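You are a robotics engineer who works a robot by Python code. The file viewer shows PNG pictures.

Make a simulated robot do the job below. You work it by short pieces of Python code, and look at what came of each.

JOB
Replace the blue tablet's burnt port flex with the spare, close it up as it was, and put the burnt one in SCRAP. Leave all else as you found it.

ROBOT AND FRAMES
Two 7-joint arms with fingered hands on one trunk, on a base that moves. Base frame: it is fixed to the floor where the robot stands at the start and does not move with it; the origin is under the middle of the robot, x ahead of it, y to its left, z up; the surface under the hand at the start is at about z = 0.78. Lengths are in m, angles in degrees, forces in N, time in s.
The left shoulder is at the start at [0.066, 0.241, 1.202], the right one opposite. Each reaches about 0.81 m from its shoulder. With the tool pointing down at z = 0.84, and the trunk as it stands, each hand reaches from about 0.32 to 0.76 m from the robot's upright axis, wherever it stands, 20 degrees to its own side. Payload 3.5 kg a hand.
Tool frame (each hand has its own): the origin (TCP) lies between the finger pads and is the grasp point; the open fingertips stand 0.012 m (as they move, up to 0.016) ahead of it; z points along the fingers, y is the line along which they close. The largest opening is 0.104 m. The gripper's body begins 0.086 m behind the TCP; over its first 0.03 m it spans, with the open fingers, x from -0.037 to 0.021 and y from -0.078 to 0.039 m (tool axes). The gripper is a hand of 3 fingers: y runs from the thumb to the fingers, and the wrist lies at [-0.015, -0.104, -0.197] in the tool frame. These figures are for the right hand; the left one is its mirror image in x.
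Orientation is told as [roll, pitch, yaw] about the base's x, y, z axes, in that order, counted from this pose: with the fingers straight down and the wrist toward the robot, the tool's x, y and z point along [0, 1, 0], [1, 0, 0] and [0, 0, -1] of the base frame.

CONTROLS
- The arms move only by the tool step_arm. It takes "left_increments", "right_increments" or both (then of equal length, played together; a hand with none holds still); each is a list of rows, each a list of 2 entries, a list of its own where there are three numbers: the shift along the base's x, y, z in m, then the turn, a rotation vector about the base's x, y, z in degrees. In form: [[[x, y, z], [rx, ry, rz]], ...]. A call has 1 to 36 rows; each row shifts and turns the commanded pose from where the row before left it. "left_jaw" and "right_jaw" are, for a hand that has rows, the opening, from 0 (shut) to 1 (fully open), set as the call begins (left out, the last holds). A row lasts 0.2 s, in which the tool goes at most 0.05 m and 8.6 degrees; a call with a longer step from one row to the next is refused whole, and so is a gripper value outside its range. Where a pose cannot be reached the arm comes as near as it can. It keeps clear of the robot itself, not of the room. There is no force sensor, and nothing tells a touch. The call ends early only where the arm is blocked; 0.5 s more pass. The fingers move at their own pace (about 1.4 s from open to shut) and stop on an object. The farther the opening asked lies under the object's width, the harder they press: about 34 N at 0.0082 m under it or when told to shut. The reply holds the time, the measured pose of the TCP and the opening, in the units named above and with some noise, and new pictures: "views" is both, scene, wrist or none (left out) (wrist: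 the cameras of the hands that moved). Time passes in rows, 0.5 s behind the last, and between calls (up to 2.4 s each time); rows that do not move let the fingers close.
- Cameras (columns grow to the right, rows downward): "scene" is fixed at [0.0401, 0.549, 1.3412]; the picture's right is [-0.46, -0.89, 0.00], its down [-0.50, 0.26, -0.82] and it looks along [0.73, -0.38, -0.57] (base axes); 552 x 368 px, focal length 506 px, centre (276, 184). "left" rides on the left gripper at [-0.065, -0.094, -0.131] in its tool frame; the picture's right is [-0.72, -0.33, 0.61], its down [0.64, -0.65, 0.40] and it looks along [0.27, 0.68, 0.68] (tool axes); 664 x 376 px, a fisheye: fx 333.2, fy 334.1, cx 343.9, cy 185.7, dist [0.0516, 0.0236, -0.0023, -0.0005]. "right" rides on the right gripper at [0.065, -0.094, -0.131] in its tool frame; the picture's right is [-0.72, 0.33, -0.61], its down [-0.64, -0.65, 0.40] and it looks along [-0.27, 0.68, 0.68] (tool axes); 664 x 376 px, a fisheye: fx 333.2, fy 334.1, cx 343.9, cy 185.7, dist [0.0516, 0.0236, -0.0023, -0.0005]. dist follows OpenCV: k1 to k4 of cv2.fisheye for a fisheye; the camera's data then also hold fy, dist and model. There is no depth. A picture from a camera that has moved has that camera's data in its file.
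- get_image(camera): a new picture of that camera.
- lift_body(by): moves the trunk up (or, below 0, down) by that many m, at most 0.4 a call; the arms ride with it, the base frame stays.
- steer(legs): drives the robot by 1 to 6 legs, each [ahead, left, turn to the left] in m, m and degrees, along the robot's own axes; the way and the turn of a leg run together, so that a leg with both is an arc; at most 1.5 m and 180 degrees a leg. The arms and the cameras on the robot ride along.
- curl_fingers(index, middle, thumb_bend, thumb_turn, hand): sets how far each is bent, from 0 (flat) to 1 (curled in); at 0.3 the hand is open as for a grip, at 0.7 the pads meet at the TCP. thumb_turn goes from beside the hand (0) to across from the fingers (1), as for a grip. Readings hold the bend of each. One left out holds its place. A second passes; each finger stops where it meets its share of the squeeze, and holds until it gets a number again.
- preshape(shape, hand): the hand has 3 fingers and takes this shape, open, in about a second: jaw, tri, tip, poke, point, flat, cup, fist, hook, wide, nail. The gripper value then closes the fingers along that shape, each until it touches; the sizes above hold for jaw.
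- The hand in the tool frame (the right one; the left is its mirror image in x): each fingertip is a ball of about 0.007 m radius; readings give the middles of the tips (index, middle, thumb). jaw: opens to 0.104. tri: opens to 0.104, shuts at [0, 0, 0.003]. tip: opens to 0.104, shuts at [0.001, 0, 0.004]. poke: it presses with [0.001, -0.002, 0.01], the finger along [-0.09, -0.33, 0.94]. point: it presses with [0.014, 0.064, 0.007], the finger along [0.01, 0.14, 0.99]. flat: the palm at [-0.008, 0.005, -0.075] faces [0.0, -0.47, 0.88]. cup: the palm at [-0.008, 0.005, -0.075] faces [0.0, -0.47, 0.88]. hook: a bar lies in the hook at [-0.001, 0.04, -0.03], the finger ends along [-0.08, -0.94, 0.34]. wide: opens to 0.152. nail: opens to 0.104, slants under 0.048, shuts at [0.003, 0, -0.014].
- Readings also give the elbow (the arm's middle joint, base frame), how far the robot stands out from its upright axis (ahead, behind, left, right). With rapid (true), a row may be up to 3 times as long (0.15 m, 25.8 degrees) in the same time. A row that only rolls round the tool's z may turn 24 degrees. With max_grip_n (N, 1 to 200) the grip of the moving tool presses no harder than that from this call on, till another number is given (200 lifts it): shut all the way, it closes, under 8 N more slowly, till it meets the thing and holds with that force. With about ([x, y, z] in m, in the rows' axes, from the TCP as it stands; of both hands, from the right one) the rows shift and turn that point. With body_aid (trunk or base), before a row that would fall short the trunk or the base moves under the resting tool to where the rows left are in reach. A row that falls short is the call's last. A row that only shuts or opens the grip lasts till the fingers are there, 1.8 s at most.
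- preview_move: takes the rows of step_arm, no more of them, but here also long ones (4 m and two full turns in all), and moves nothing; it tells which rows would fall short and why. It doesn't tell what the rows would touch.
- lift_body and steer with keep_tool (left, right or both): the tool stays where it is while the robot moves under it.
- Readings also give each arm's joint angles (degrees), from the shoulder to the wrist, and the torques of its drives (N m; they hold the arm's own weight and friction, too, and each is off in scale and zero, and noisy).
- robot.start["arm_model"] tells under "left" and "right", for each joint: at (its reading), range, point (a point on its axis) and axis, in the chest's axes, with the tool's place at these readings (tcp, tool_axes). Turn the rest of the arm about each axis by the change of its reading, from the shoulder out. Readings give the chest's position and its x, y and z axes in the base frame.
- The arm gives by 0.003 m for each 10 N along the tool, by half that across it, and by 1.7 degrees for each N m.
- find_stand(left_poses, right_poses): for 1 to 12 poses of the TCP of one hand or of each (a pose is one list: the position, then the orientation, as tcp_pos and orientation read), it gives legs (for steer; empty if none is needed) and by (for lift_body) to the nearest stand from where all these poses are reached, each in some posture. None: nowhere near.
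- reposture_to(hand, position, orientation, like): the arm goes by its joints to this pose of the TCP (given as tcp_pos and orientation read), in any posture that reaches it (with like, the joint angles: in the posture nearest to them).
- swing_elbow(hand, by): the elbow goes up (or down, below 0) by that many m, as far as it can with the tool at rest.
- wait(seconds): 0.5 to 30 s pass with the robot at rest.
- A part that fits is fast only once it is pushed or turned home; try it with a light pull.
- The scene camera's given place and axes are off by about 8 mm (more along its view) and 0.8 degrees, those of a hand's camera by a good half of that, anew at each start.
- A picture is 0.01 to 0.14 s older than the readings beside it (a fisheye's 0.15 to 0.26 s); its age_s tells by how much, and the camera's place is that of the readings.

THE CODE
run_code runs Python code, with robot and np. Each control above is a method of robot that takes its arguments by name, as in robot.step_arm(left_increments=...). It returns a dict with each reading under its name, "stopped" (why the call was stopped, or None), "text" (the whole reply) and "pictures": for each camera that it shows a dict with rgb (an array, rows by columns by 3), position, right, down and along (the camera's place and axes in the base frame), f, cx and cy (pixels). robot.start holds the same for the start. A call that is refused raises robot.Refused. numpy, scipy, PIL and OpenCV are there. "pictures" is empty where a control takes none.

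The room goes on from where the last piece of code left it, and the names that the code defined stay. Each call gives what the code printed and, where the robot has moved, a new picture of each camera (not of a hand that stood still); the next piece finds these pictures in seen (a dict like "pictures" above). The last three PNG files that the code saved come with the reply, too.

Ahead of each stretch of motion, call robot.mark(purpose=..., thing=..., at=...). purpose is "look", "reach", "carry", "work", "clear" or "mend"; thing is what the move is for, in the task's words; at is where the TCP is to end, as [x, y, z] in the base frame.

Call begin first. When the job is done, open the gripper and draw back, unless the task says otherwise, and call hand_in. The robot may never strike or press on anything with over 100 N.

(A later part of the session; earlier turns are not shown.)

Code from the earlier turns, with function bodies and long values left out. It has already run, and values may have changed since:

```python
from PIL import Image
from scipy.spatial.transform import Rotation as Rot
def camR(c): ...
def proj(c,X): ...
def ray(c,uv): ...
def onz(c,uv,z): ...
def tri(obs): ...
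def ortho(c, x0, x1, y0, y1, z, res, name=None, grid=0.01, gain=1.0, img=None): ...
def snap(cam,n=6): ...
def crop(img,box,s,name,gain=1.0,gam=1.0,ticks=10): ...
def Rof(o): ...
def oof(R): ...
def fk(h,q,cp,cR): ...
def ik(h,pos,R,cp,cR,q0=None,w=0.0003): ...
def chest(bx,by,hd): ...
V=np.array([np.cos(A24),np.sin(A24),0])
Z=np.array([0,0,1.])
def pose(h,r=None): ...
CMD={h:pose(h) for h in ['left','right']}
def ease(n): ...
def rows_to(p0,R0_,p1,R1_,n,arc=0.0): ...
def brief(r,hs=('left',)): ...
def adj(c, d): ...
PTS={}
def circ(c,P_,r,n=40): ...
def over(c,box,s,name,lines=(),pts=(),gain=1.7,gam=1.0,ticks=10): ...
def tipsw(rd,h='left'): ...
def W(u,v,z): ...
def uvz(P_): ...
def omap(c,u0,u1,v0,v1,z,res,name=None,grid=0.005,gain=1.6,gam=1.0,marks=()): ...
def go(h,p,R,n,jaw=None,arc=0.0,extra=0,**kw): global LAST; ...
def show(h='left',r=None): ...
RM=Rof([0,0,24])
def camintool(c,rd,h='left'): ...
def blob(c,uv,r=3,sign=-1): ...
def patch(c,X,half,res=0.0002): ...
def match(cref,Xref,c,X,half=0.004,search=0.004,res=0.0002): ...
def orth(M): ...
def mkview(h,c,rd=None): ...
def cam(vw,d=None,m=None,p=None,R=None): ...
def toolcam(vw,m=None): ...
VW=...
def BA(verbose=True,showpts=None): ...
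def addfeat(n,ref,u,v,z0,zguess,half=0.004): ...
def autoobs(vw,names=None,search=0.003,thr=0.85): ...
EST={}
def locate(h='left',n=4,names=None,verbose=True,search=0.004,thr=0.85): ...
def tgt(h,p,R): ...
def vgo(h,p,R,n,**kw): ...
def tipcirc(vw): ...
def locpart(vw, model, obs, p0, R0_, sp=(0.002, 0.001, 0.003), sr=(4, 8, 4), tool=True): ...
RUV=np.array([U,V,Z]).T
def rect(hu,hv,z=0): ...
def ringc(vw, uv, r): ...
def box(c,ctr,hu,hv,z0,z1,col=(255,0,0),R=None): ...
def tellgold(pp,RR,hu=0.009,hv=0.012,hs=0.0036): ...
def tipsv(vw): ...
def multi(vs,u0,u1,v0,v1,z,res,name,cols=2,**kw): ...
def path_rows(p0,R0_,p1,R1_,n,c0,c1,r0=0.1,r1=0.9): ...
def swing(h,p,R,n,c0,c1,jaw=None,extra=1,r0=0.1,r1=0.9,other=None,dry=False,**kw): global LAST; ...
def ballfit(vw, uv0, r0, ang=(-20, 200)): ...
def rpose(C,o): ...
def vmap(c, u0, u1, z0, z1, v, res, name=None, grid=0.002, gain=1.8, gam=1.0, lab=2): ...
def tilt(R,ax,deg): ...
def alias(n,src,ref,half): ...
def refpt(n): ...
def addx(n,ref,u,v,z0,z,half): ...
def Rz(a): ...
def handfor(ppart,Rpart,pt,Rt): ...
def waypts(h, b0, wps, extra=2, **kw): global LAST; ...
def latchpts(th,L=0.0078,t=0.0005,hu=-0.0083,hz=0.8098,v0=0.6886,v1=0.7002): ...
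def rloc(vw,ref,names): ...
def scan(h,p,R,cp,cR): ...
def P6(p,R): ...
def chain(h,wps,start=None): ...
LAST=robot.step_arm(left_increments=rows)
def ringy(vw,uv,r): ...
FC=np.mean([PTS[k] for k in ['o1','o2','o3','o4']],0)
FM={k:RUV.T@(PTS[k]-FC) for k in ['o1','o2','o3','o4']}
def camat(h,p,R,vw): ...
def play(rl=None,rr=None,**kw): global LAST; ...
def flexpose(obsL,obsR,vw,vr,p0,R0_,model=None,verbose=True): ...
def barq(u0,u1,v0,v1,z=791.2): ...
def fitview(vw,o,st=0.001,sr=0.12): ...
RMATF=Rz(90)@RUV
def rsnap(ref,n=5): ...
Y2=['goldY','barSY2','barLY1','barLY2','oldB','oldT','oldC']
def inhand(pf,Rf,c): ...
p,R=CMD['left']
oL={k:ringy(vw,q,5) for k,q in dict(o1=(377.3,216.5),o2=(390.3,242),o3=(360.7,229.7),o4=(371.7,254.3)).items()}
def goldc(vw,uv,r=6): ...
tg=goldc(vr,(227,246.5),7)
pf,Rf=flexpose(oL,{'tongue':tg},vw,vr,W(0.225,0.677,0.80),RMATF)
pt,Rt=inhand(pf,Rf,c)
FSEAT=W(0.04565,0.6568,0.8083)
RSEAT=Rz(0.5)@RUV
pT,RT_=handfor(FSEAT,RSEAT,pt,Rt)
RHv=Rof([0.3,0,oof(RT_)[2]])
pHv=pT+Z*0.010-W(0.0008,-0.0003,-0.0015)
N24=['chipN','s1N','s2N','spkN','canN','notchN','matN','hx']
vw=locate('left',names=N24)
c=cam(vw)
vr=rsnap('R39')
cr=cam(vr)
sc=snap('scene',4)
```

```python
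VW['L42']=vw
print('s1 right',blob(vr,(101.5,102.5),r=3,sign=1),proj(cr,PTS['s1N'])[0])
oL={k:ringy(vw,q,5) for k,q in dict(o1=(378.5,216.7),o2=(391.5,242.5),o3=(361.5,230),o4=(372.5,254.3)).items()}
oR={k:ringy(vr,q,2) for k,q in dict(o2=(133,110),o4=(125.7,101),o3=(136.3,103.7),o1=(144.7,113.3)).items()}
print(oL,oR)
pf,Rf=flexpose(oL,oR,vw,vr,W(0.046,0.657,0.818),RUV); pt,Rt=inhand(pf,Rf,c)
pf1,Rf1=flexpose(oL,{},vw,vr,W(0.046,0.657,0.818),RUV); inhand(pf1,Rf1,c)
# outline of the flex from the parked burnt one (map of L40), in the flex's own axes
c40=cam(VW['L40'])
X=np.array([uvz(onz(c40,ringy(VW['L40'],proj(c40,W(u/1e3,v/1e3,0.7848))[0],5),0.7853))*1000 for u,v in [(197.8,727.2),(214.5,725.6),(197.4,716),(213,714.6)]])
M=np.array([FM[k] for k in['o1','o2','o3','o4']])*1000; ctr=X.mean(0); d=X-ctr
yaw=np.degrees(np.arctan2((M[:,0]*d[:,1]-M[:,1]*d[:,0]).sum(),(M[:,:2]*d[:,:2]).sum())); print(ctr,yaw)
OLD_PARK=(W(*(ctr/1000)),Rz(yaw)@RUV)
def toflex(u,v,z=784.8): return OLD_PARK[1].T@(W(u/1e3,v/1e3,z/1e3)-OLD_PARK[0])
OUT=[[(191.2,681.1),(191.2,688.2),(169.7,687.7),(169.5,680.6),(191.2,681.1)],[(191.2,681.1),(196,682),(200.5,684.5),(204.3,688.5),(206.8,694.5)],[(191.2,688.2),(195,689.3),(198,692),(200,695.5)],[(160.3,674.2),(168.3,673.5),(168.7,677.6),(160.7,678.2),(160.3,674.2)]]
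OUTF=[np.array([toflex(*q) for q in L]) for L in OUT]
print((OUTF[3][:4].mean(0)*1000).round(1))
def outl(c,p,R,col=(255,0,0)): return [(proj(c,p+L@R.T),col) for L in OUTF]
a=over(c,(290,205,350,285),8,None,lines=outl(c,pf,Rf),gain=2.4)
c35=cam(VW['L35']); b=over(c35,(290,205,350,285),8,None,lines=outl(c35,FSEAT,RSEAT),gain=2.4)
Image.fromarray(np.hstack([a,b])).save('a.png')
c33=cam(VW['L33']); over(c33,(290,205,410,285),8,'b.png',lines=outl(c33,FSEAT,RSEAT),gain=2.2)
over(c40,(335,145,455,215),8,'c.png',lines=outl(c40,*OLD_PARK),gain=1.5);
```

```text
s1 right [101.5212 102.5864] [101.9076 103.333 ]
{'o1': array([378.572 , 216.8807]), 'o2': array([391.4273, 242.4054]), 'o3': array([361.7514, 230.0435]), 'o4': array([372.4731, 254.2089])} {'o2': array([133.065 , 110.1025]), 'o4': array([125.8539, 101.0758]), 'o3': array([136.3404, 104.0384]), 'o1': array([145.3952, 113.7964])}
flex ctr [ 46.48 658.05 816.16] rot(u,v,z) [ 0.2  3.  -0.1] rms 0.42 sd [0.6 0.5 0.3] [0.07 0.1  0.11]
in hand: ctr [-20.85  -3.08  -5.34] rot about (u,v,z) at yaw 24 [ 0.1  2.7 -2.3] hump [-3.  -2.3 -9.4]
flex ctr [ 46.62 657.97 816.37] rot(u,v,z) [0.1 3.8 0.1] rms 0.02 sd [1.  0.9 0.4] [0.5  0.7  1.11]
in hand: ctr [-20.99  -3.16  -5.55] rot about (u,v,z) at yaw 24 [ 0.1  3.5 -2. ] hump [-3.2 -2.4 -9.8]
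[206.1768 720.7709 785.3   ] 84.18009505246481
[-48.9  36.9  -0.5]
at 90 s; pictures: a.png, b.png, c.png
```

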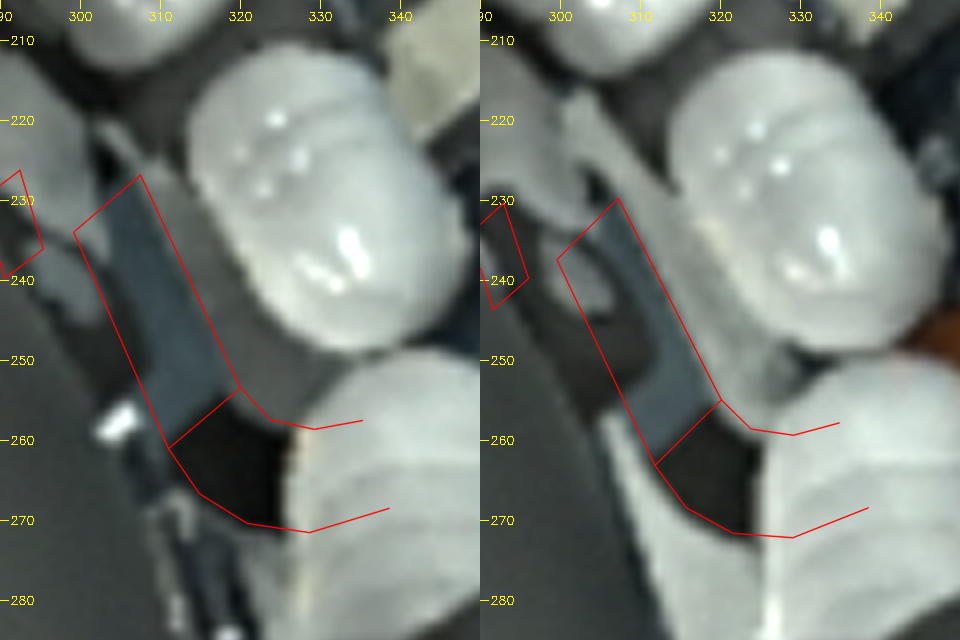

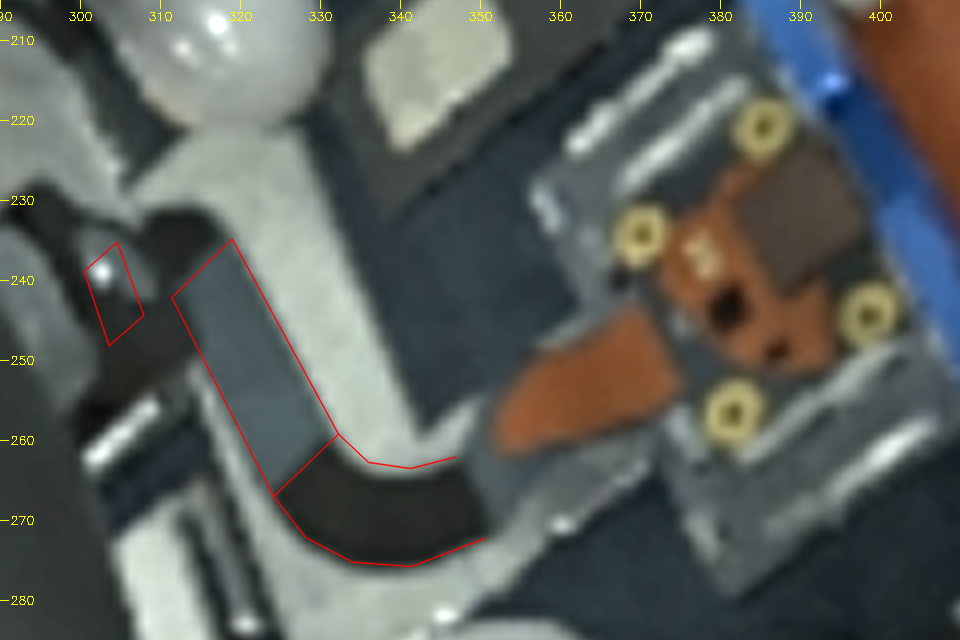

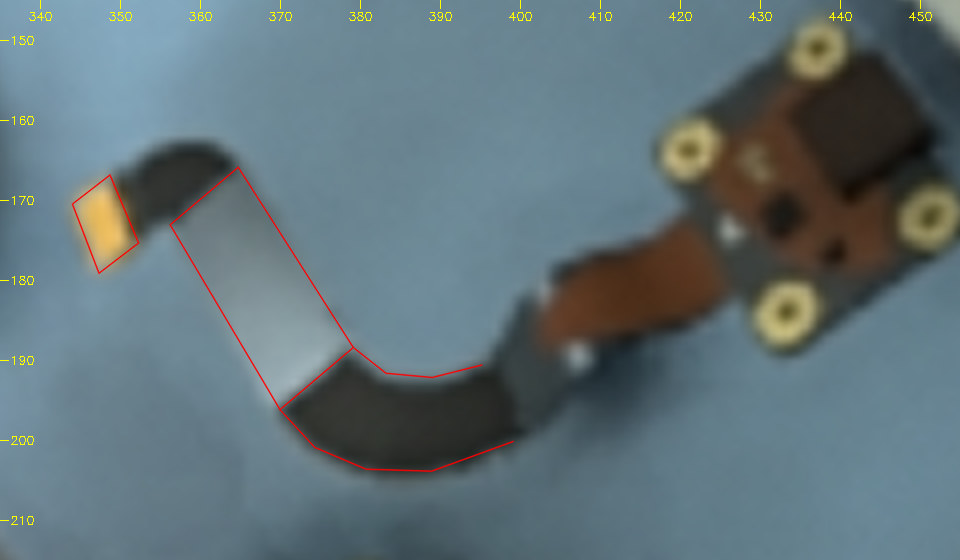

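```python
for nm,qs in (('L33',[(385.4,220.7),(398.5,244.5),(370.4,234.4),(381.6,256.7)]),('L34',[(375,215),(388,239),(359,229),(370,252)]),('L35',[(374.7,214.5),(388,239),(359,228.8),(370.3,252)])):
    flexpose({k:ringy(VW[nm],q,5) for k,q in zip(['o1','o2','o3','o4'],qs)},{},VW[nm],vr,FSEAT,RUV)
# in-hand pose: mean of the measurements, on the left camera's present rays
ct=toolcam(vw); d=pt-np.array(ct['position']); d/=np.linalg.norm(d)
pt2=pt+d*((-0.0059-pt[2])/d[2]); print(pt2*1000)
SP_T=(pt2,Rt)
pT,RT_=handfor(FSEAT+Z*0.0028,Rot.from_rotvec(V*np.radians(0.6)).as_matrix()@RSEAT,pt2,Rt); print((uvz(pT)*1000).round(2),oof(RT_))
robot.mark(purpose='carry',thing='spare port flex',at=(pT-Z*0.0028).tolist())
r=vgo('left',pT,RT_,4,extra=2)
vw=locate('left',names=N24,n=6); c=cam(vw); print(list(vw['obs']),tipsv(vw))
vr=rsnap('R39',6); cr=cam(vr)
oL={k:ringy(vw,oL[k],5) for k in oL}; print(oL)
pf1,Rf1=flexpose(oL,{},vw,vr,W(0.046,0.657,0.811),RUV); inhand(pf1,Rf1,c)
over(c,(290,170,450,310),7,'b.png',gain=2.0,pts=[(proj(c,FSEAT+RSEAT@FM[k]+Z*0.0028)[0],(255,0,0)) for k in oL],lines=outl(c,FSEAT+Z*0.0028,RSEAT))
over(cr,(80,40,190,140),9,'c.png',gain=1.6,pts=[(proj(cr,FSEAT+RSEAT@FM[k]+Z*0.0028)[0],(255,0,0)) for k in oL]);
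sc=snap('scene',4); crop(sc['rgb'],(230,180,320,250),11,'a.png',gain=1.8);
```

```text
flex ctr [ 45.55 656.96 808.08] rot(u,v,z) [-0.5  1.   0.9] rms 0.09 sd [1.  0.9 0.4] [0.59 0.75 1.25]
flex ctr [ 45.9  656.42 808.81] rot(u,v,z) [-1.  -0.7  0.6] rms 0.06 sd [0.9 0.8 0.4] [0.56 0.71 1.09]
flex ctr [ 45.34 657.38 807.52] rot(u,v,z) [-0.  -0.1  0.3] rms 0.18 sd [0.9 0.8 0.4] [0.56 0.71 1.09]
[-21.0462  -3.4598  -5.9   ]
[ 24.69 659.24 804.43] [-2.0936  0.1261 26.751 ]
t 91.7 stop None left uvz [ 24.4 658.7 804.7] cmd [ 23.1 659.  805.7] [-1.9, 0.4, 26.6] w 0.0041
   tips [[-4.0, 7.0, -14.1], [-2.7, -11.8, -14.9]] bend [0.75, 0.98, 0.5, 1.0] tau [5.63, 1.64, 4.87, 1.64, -0.39, -0.33, 0.01]
left vis uvz [ 24.68 658.15 804.18] [-1.85  0.29 26.65] vis-cmd [ 1.57 -0.83 -1.53] n 6 rms 0.22
['s1N', 'spkN', 'canN', 'notchN', 'matN', 'hx'] [array([ 27.9, 665.4, 818.4]), array([ 13.5, 655.4, 859.2]), array([ 27.4, 646.5, 819.2])]
{'o1': array([377.9907, 216.4289]), 'o2': array([390.9965, 241.8236]), 'o3': array([361.2205, 229.6949]), 'o4': array([372.1075, 253.8831])}
flex ctr [ 45.67 655.97 811.02] rot(u,v,z) [-0.3  1.4  1. ] rms 0.03 sd [1.  0.9 0.4] [0.51 0.66 1.12]
in hand: ctr [-21.08  -3.19  -6.15] rot about (u,v,z) at yaw 24 [ 0.   3.2 -1.7] hump [ -3.3  -2.6 -10.4]
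at 92 s; pictures: scene, left, b.png, c.png, a.png
```

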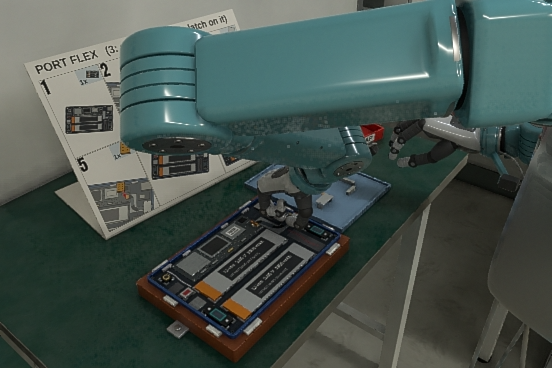

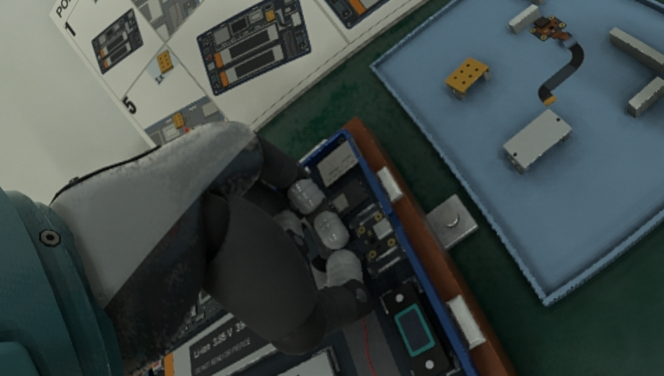

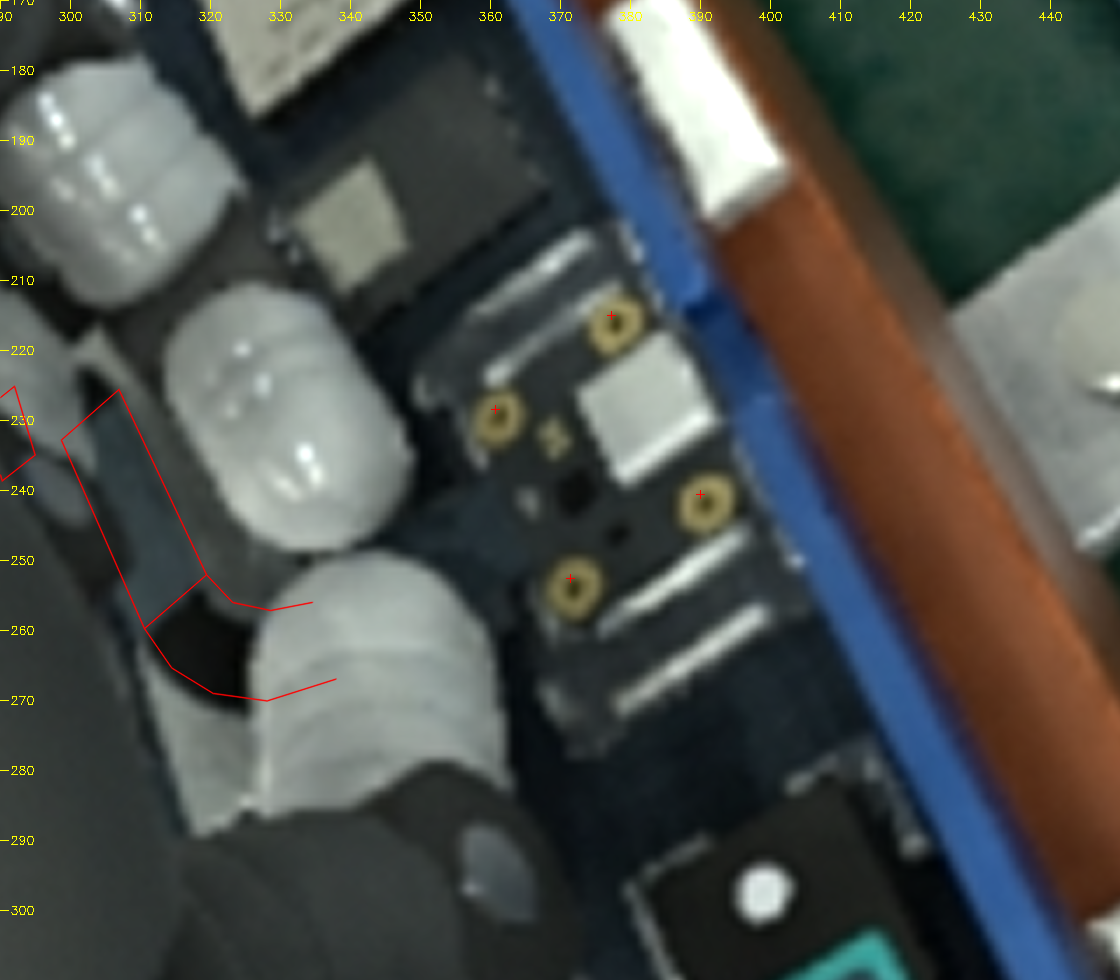

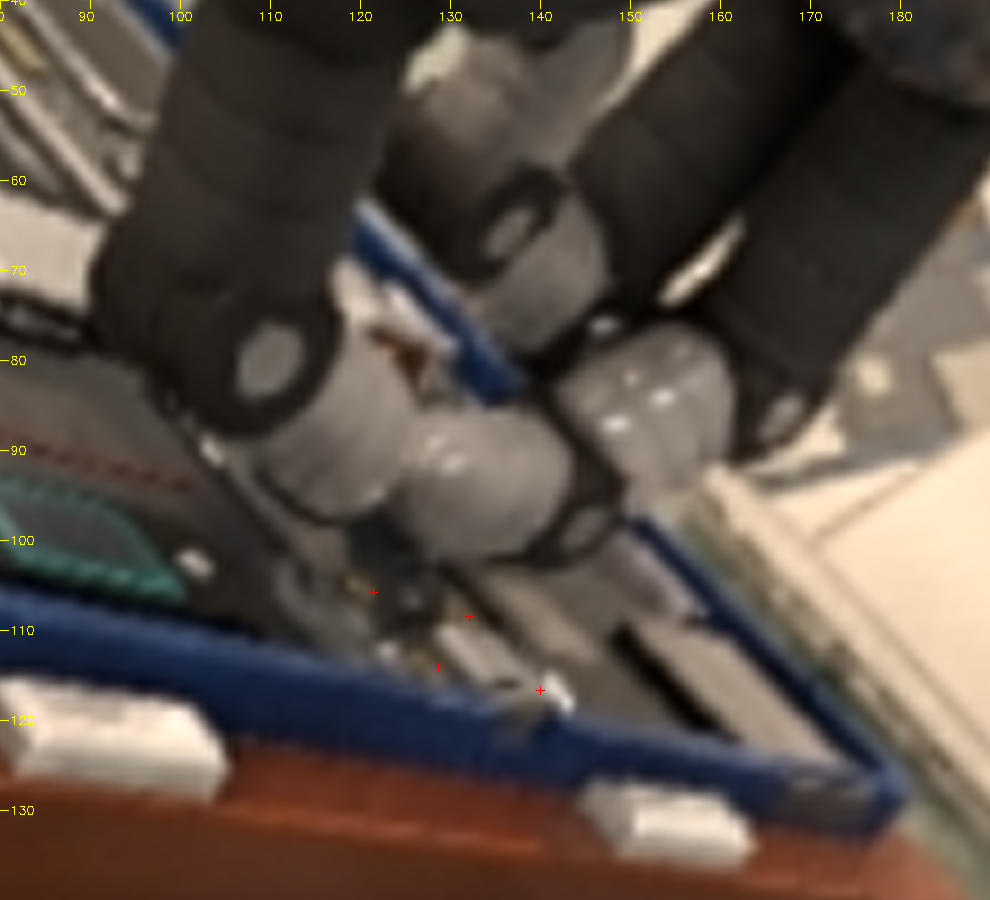

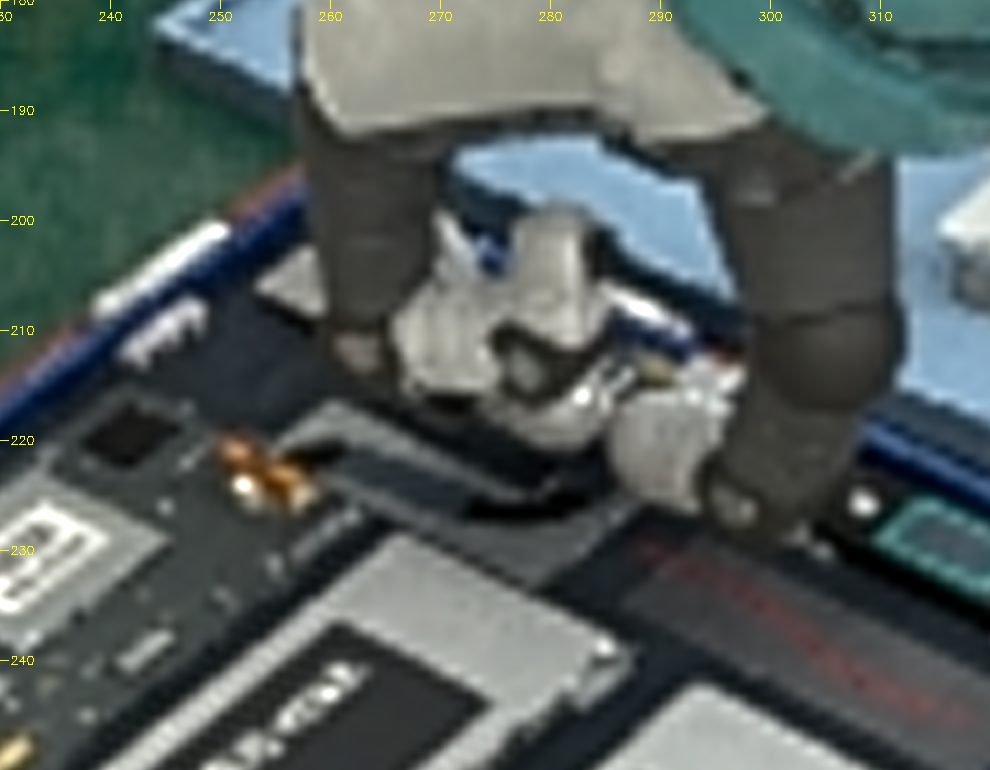

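```python
VW['L43']=vw; VW['R43']=vr
p,R=CMD['left']
r=go('left',p+W(0.0001,0.0007,-0.0016),R,2,extra=2)
def lookflex(z=0.0):
    global vw,c,vr,cr,oL,pf1,Rf1
    vw=locate('left',names=N24,n=6); c=cam(vw); print(list(vw['obs']),tipsv(vw))
    vr=rsnap('R39',6); cr=cam(vr)
    oL={k:ringy(vw,oL[k],5) for k in oL}; print({k:(v_-proj(c,FSEAT+RSEAT@FM[k])[0]).round(2) for k,v_ in oL.items()})
    pf1,Rf1=flexpose(oL,{},vw,vr,W(0.046,0.657,0.811),RUV); inhand(pf1,Rf1,c)
    over(c,(290,170,450,310),7,'b.png',gain=2.0,pts=[(proj(c,FSEAT+RSEAT@FM[k]+Z*z)[0],(255,0,0)) for k in oL],lines=outl(c,FSEAT+Z*z,RSEAT))
    over(cr,(80,40,190,140),9,'c.png',gain=1.6,pts=[(proj(cr,FSEAT+RSEAT@FM[k]+Z*z)[0],(255,0,0)) for k in oL]);
    sc=snap('scene',4); a=crop(sc['rgb'],(235,200,305,245),14,None,gain=1.8); b=crop(robot.start['pictures']['scene']['rgb'],(235,200,305,245),14,None,gain=1.8)
    Image.fromarray(np.vstack([a,b])).save('a.png')
lookflex()
```

```text
t 92.6 stop None left uvz [ 23.3 659.4 803.2] cmd [ 23.2 659.7 804.1] [-1.9, 0.4, 26.6] w 0.0043
   tips [[-4.0, 7.0, -14.1], [-2.7, -11.8, -14.9]] bend [0.75, 0.98, 0.5, 1.0] tau [5.24, 1.05, 4.39, 1.42, -0.38, -0.41, 0.03]
left vis uvz [ 24.68 658.8  803.16] [-1.92  0.26 26.63] vis-cmd [ 1.48 -0.88 -0.96] n 6 rms 0.13
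['s1N', 'spkN', 'canN', 'notchN', 'matN', 'hx'] [array([ 27.9, 666. , 817.4]), array([ 13.4, 656. , 858.1]), array([ 27.4, 647.2, 818.2])]
{'o1': array([-2.5 , -1.61]), 'o2': array([-1.88, -1.4 ]), 'o3': array([-2.14, -1.56]), 'o4': array([-1.74, -1.07])}
flex ctr [ 45.39 657.38 809.54] rot(u,v,z) [ 2.  -1.2  0.5] rms 0.07 sd [1.  0.9 0.4] [0.51 0.66 1.11]
in hand: ctr [-20.83  -2.4   -5.68] rot about (u,v,z) at yaw 24 [ 2.2  0.6 -2.1] hump [-2.9 -1.7 -9.1]
at 93 s; pictures: scene, b.png, c.png, a.png
```

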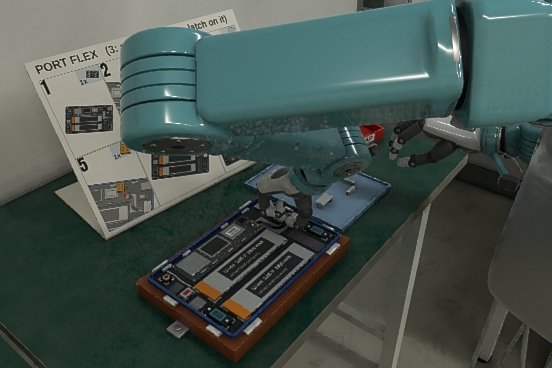

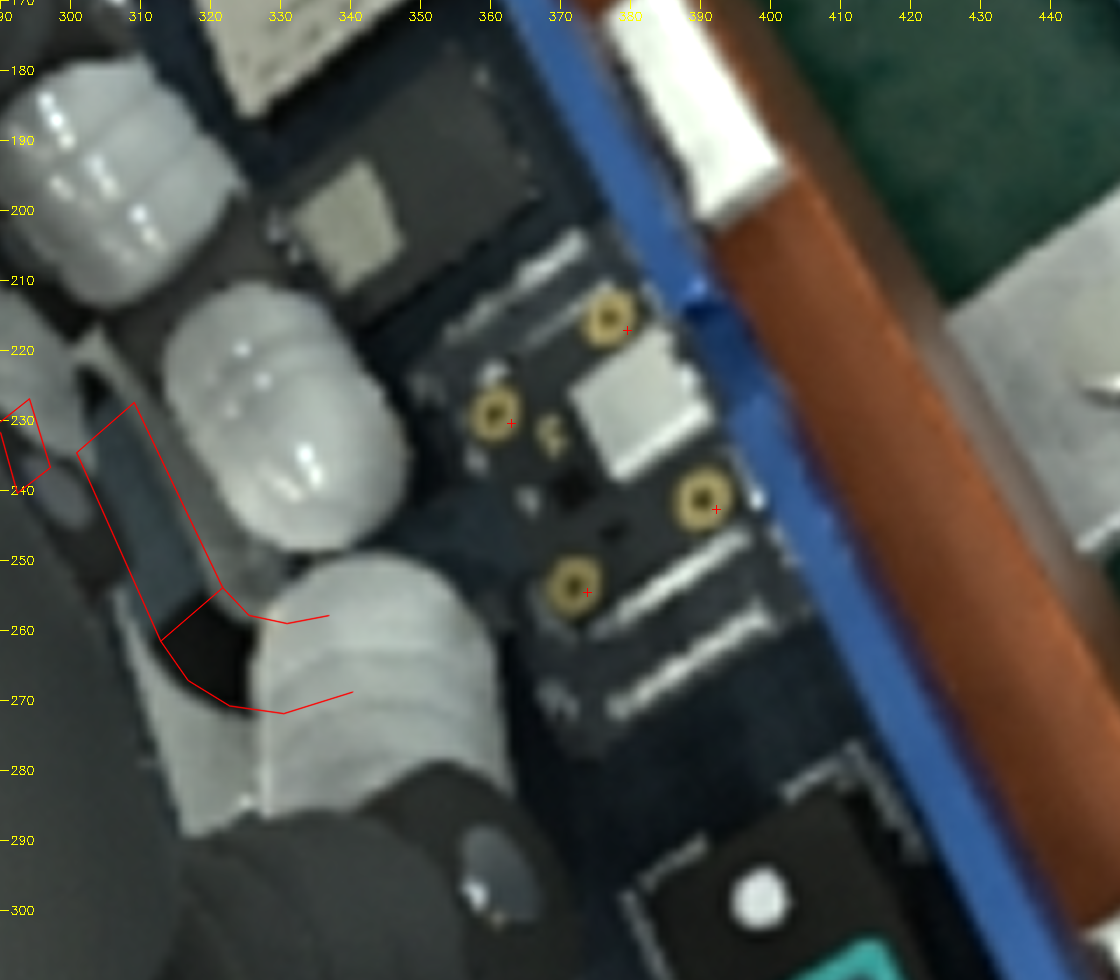

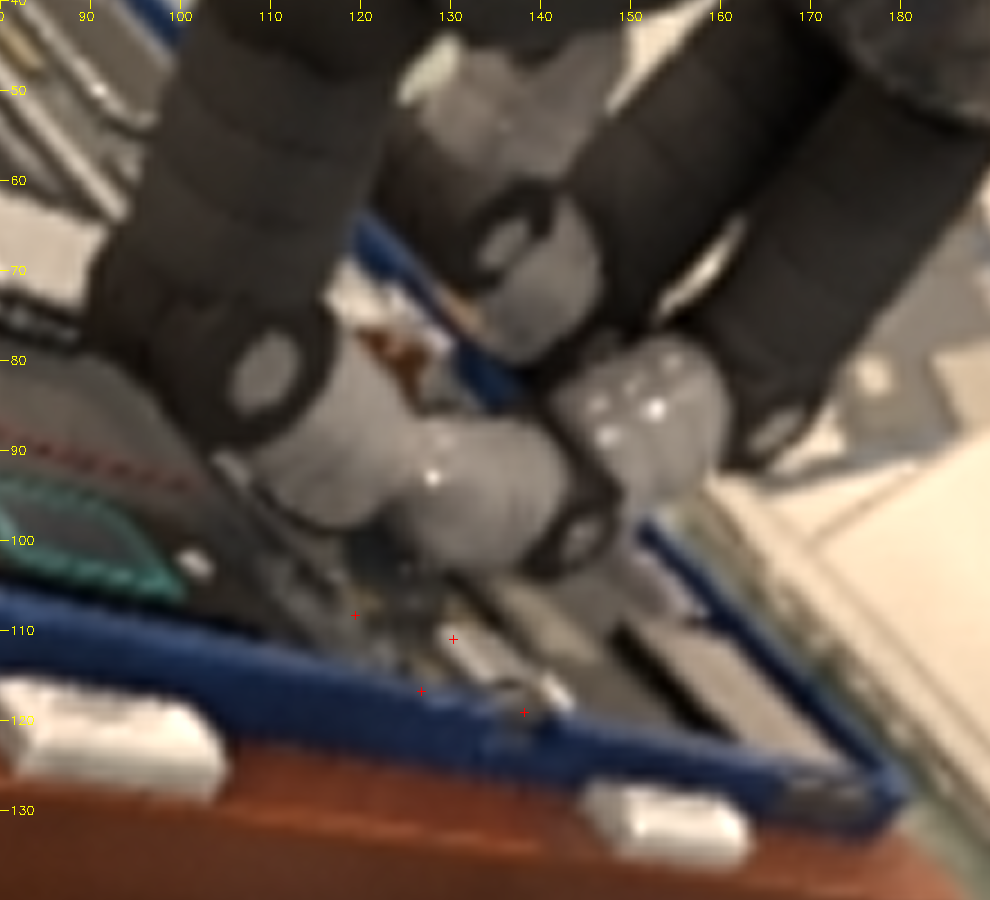

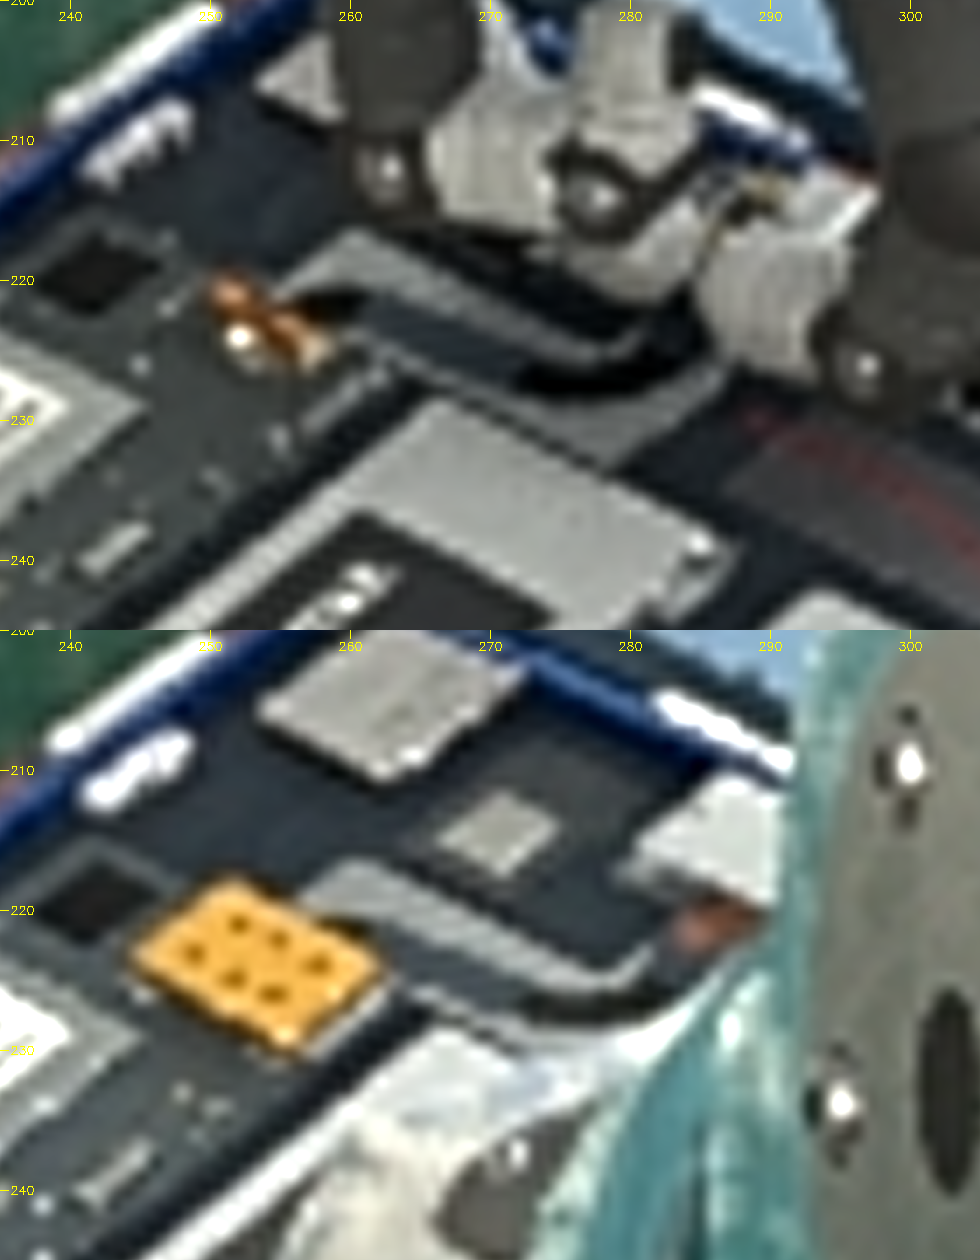

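```python
VW['L44']=vw; VW['R44']=vr
def nudge(d,yaw=0.0,n=2,ctr=None,extra=2,**kw):
    p,R=CMD['left']; ctr=FSEAT if ctr is None else ctr
    ctr=ctr+(EST['left'][2]-EST['left'][0])
    p2=ctr+Rz(yaw)@(p-ctr)+W(*(np.array(d)/1000))
    return go('left',p2,Rz(yaw)@R,n,extra=extra,**kw)
robot.mark(purpose='work',thing='spare port flex',at=(EST['left'][0]+W(0.0006,-0.0004,-0.0005)).tolist())
r=nudge((0.7,-0.6,-0.5),yaw=-0.6)
lookflex()
```

```text
t 93.5 stop None left uvz [ 23.4 659.4 803.1] cmd [ 23.9 659.3 803.6] [-1.9, 0.3, 26.0] w 0.0043
   tips [[-4.0, 7.0, -14.1], [-2.7, -11.8, -14.9]] bend [0.75, 0.98, 0.5, 1.0] tau [5.88, 2.06, 4.6, 1.57, -0.35, -0.41, 0.03]
left vis uvz [ 24.75 658.79 802.44] [-1.9   0.27 26.16] vis-cmd [ 0.83 -0.51 -1.17] n 6 rms 0.12
['s1N', 'spkN', 'canN', 'notchN', 'matN', 'hx'] [array([ 28. , 666. , 816.6]), array([ 13.5, 656.1, 857.4]), array([ 27.4, 647.1, 817.5])]
{'o1': array([-0.89, -0.64]), 'o2': array([-0.82, -0.06]), 'o3': array([-1.16, -0.7 ]), 'o4': array([-0.68, -0.17])}
flex ctr [ 45.55 656.85 808.98] rot(u,v,z) [ 1.9 -0.2 -0.1] rms 0.07 sd [1.  0.9 0.4] [0.51 0.65 1.11]
in hand: ctr [-20.91  -2.75  -5.83] rot about (u,v,z) at yaw 24 [ 2.1  1.6 -2.3] hump [-3.  -2.1 -9.6]
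at 94 s; pictures: scene, b.png, c.png, a.png
```

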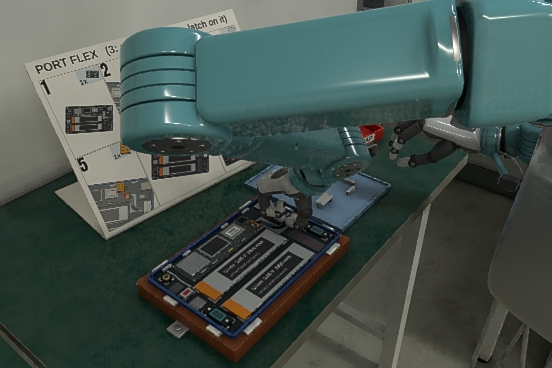

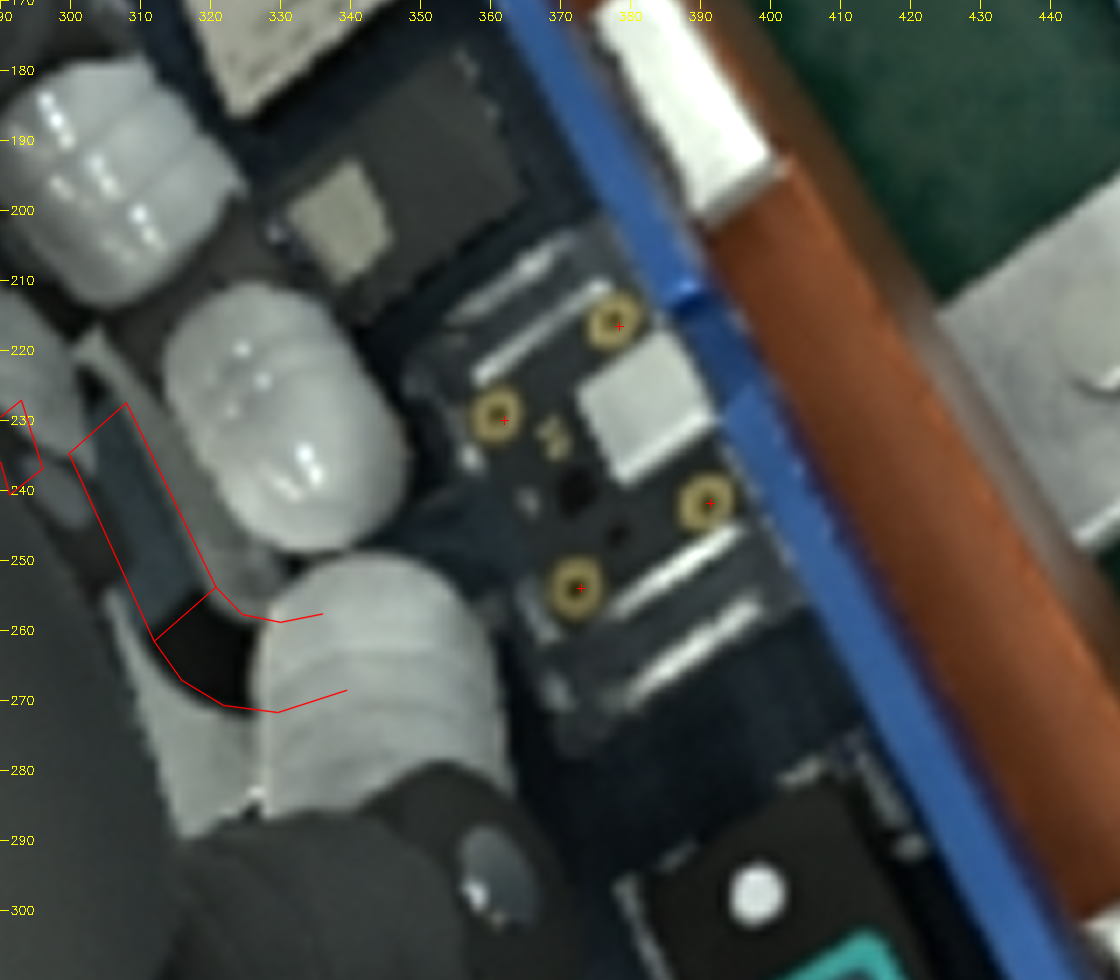

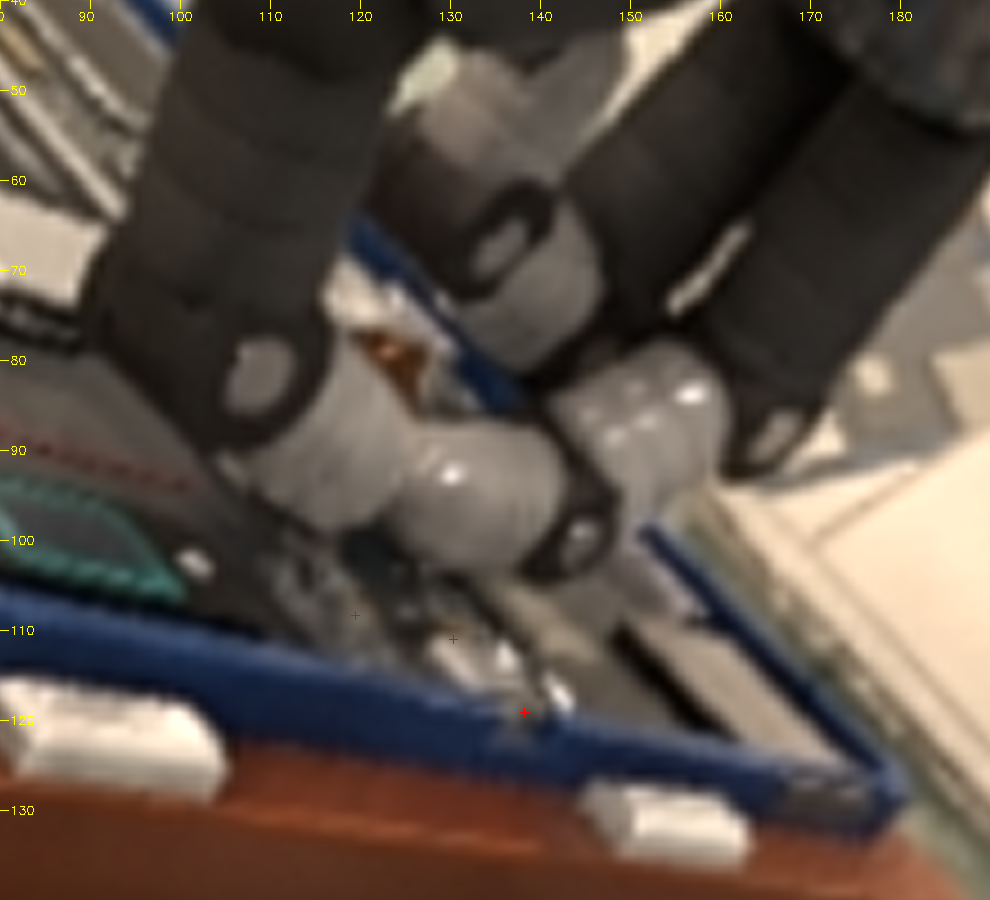

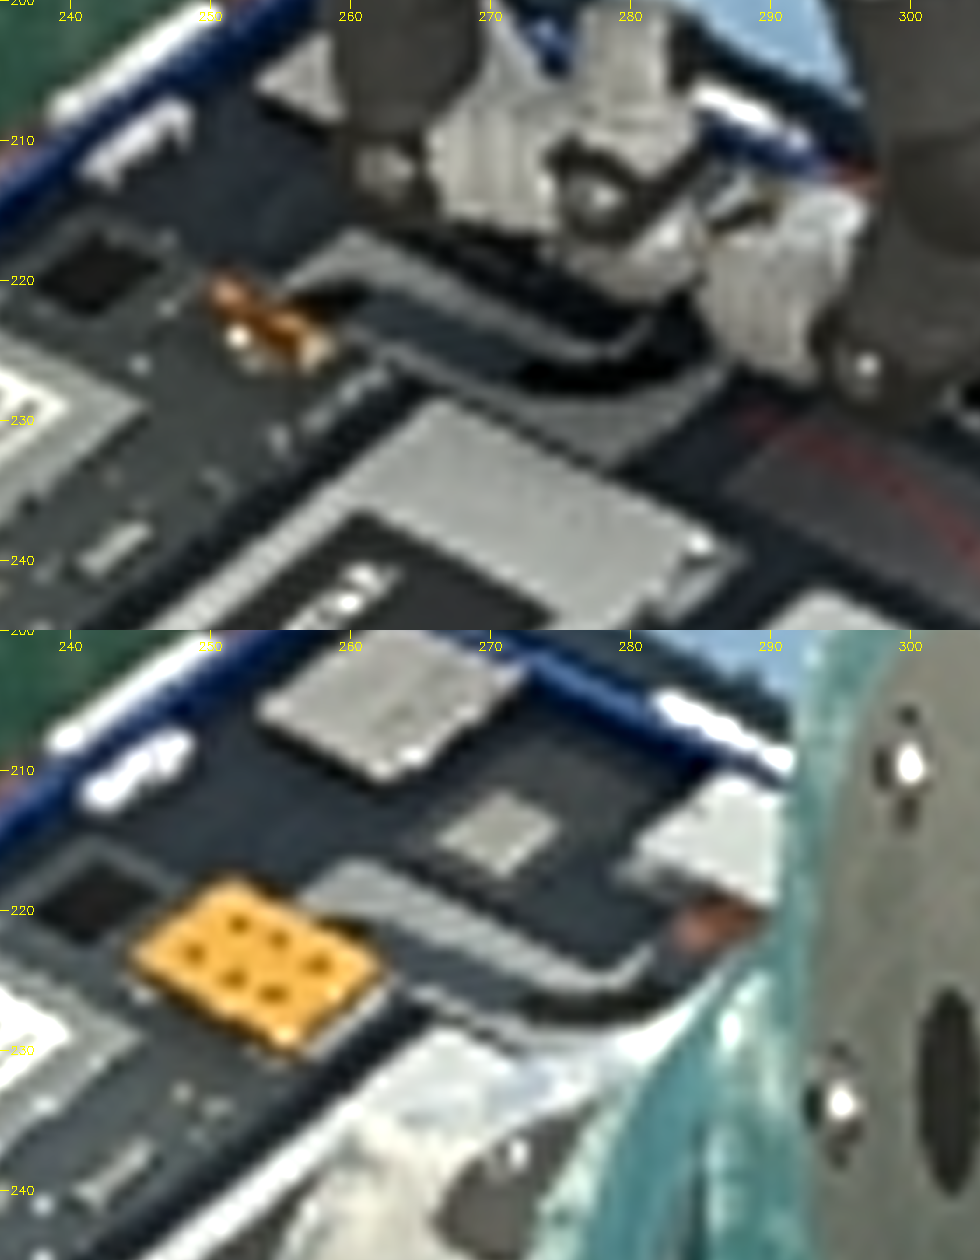

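```python
VW['L45']=vw
r=nudge((0.5,0.0,-1.5),yaw=0.0)
lookflex()
```

```text
t 94.4 stop None left uvz [ 24.3 658.3 801.9] cmd [ 24.4 659.3 802.1] [-2.0, 0.3, 26.0] w 0.0043
   tips [[-4.0, 7.0, -14.1], [-3.3, -12.3, -16.0]] bend [0.75, 0.98, 0.5, 1.0] tau [5.09, 1.87, 4.22, 1.72, -0.23, 0.06, 0.0]
left vis uvz [ 25.43 658.87 801.74] [-1.93  0.24 26.24] vis-cmd [ 1.01 -0.43 -0.38] n 6 rms 0.19
['s1N', 'spkN', 'canN', 'notchN', 'matN', 'hx'] [array([ 28.7, 666.1, 815.9]), array([ 14.2, 656.2, 856.7]), array([ 28.7, 646.8, 817.9])]
{'o1': array([ 0.51, -0.35]), 'o2': array([ 0.69, -0.46]), 'o3': array([ 0.85, -0.9 ]), 'o4': array([ 0.73, -0.56])}
flex ctr [ 45.49 658.   806.53] rot(u,v,z) [ 1.4 -0.2 -0.1] rms 0.11 sd [1.  0.9 0.4] [0.52 0.67 1.14]
in hand: ctr [-20.16  -1.68  -4.11] rot about (u,v,z) at yaw 24 [ 1.6  1.7 -2.4] hump [-2.3 -0.9 -7.9]
at 94 s; pictures: scene, b.png, c.png, a.png
```

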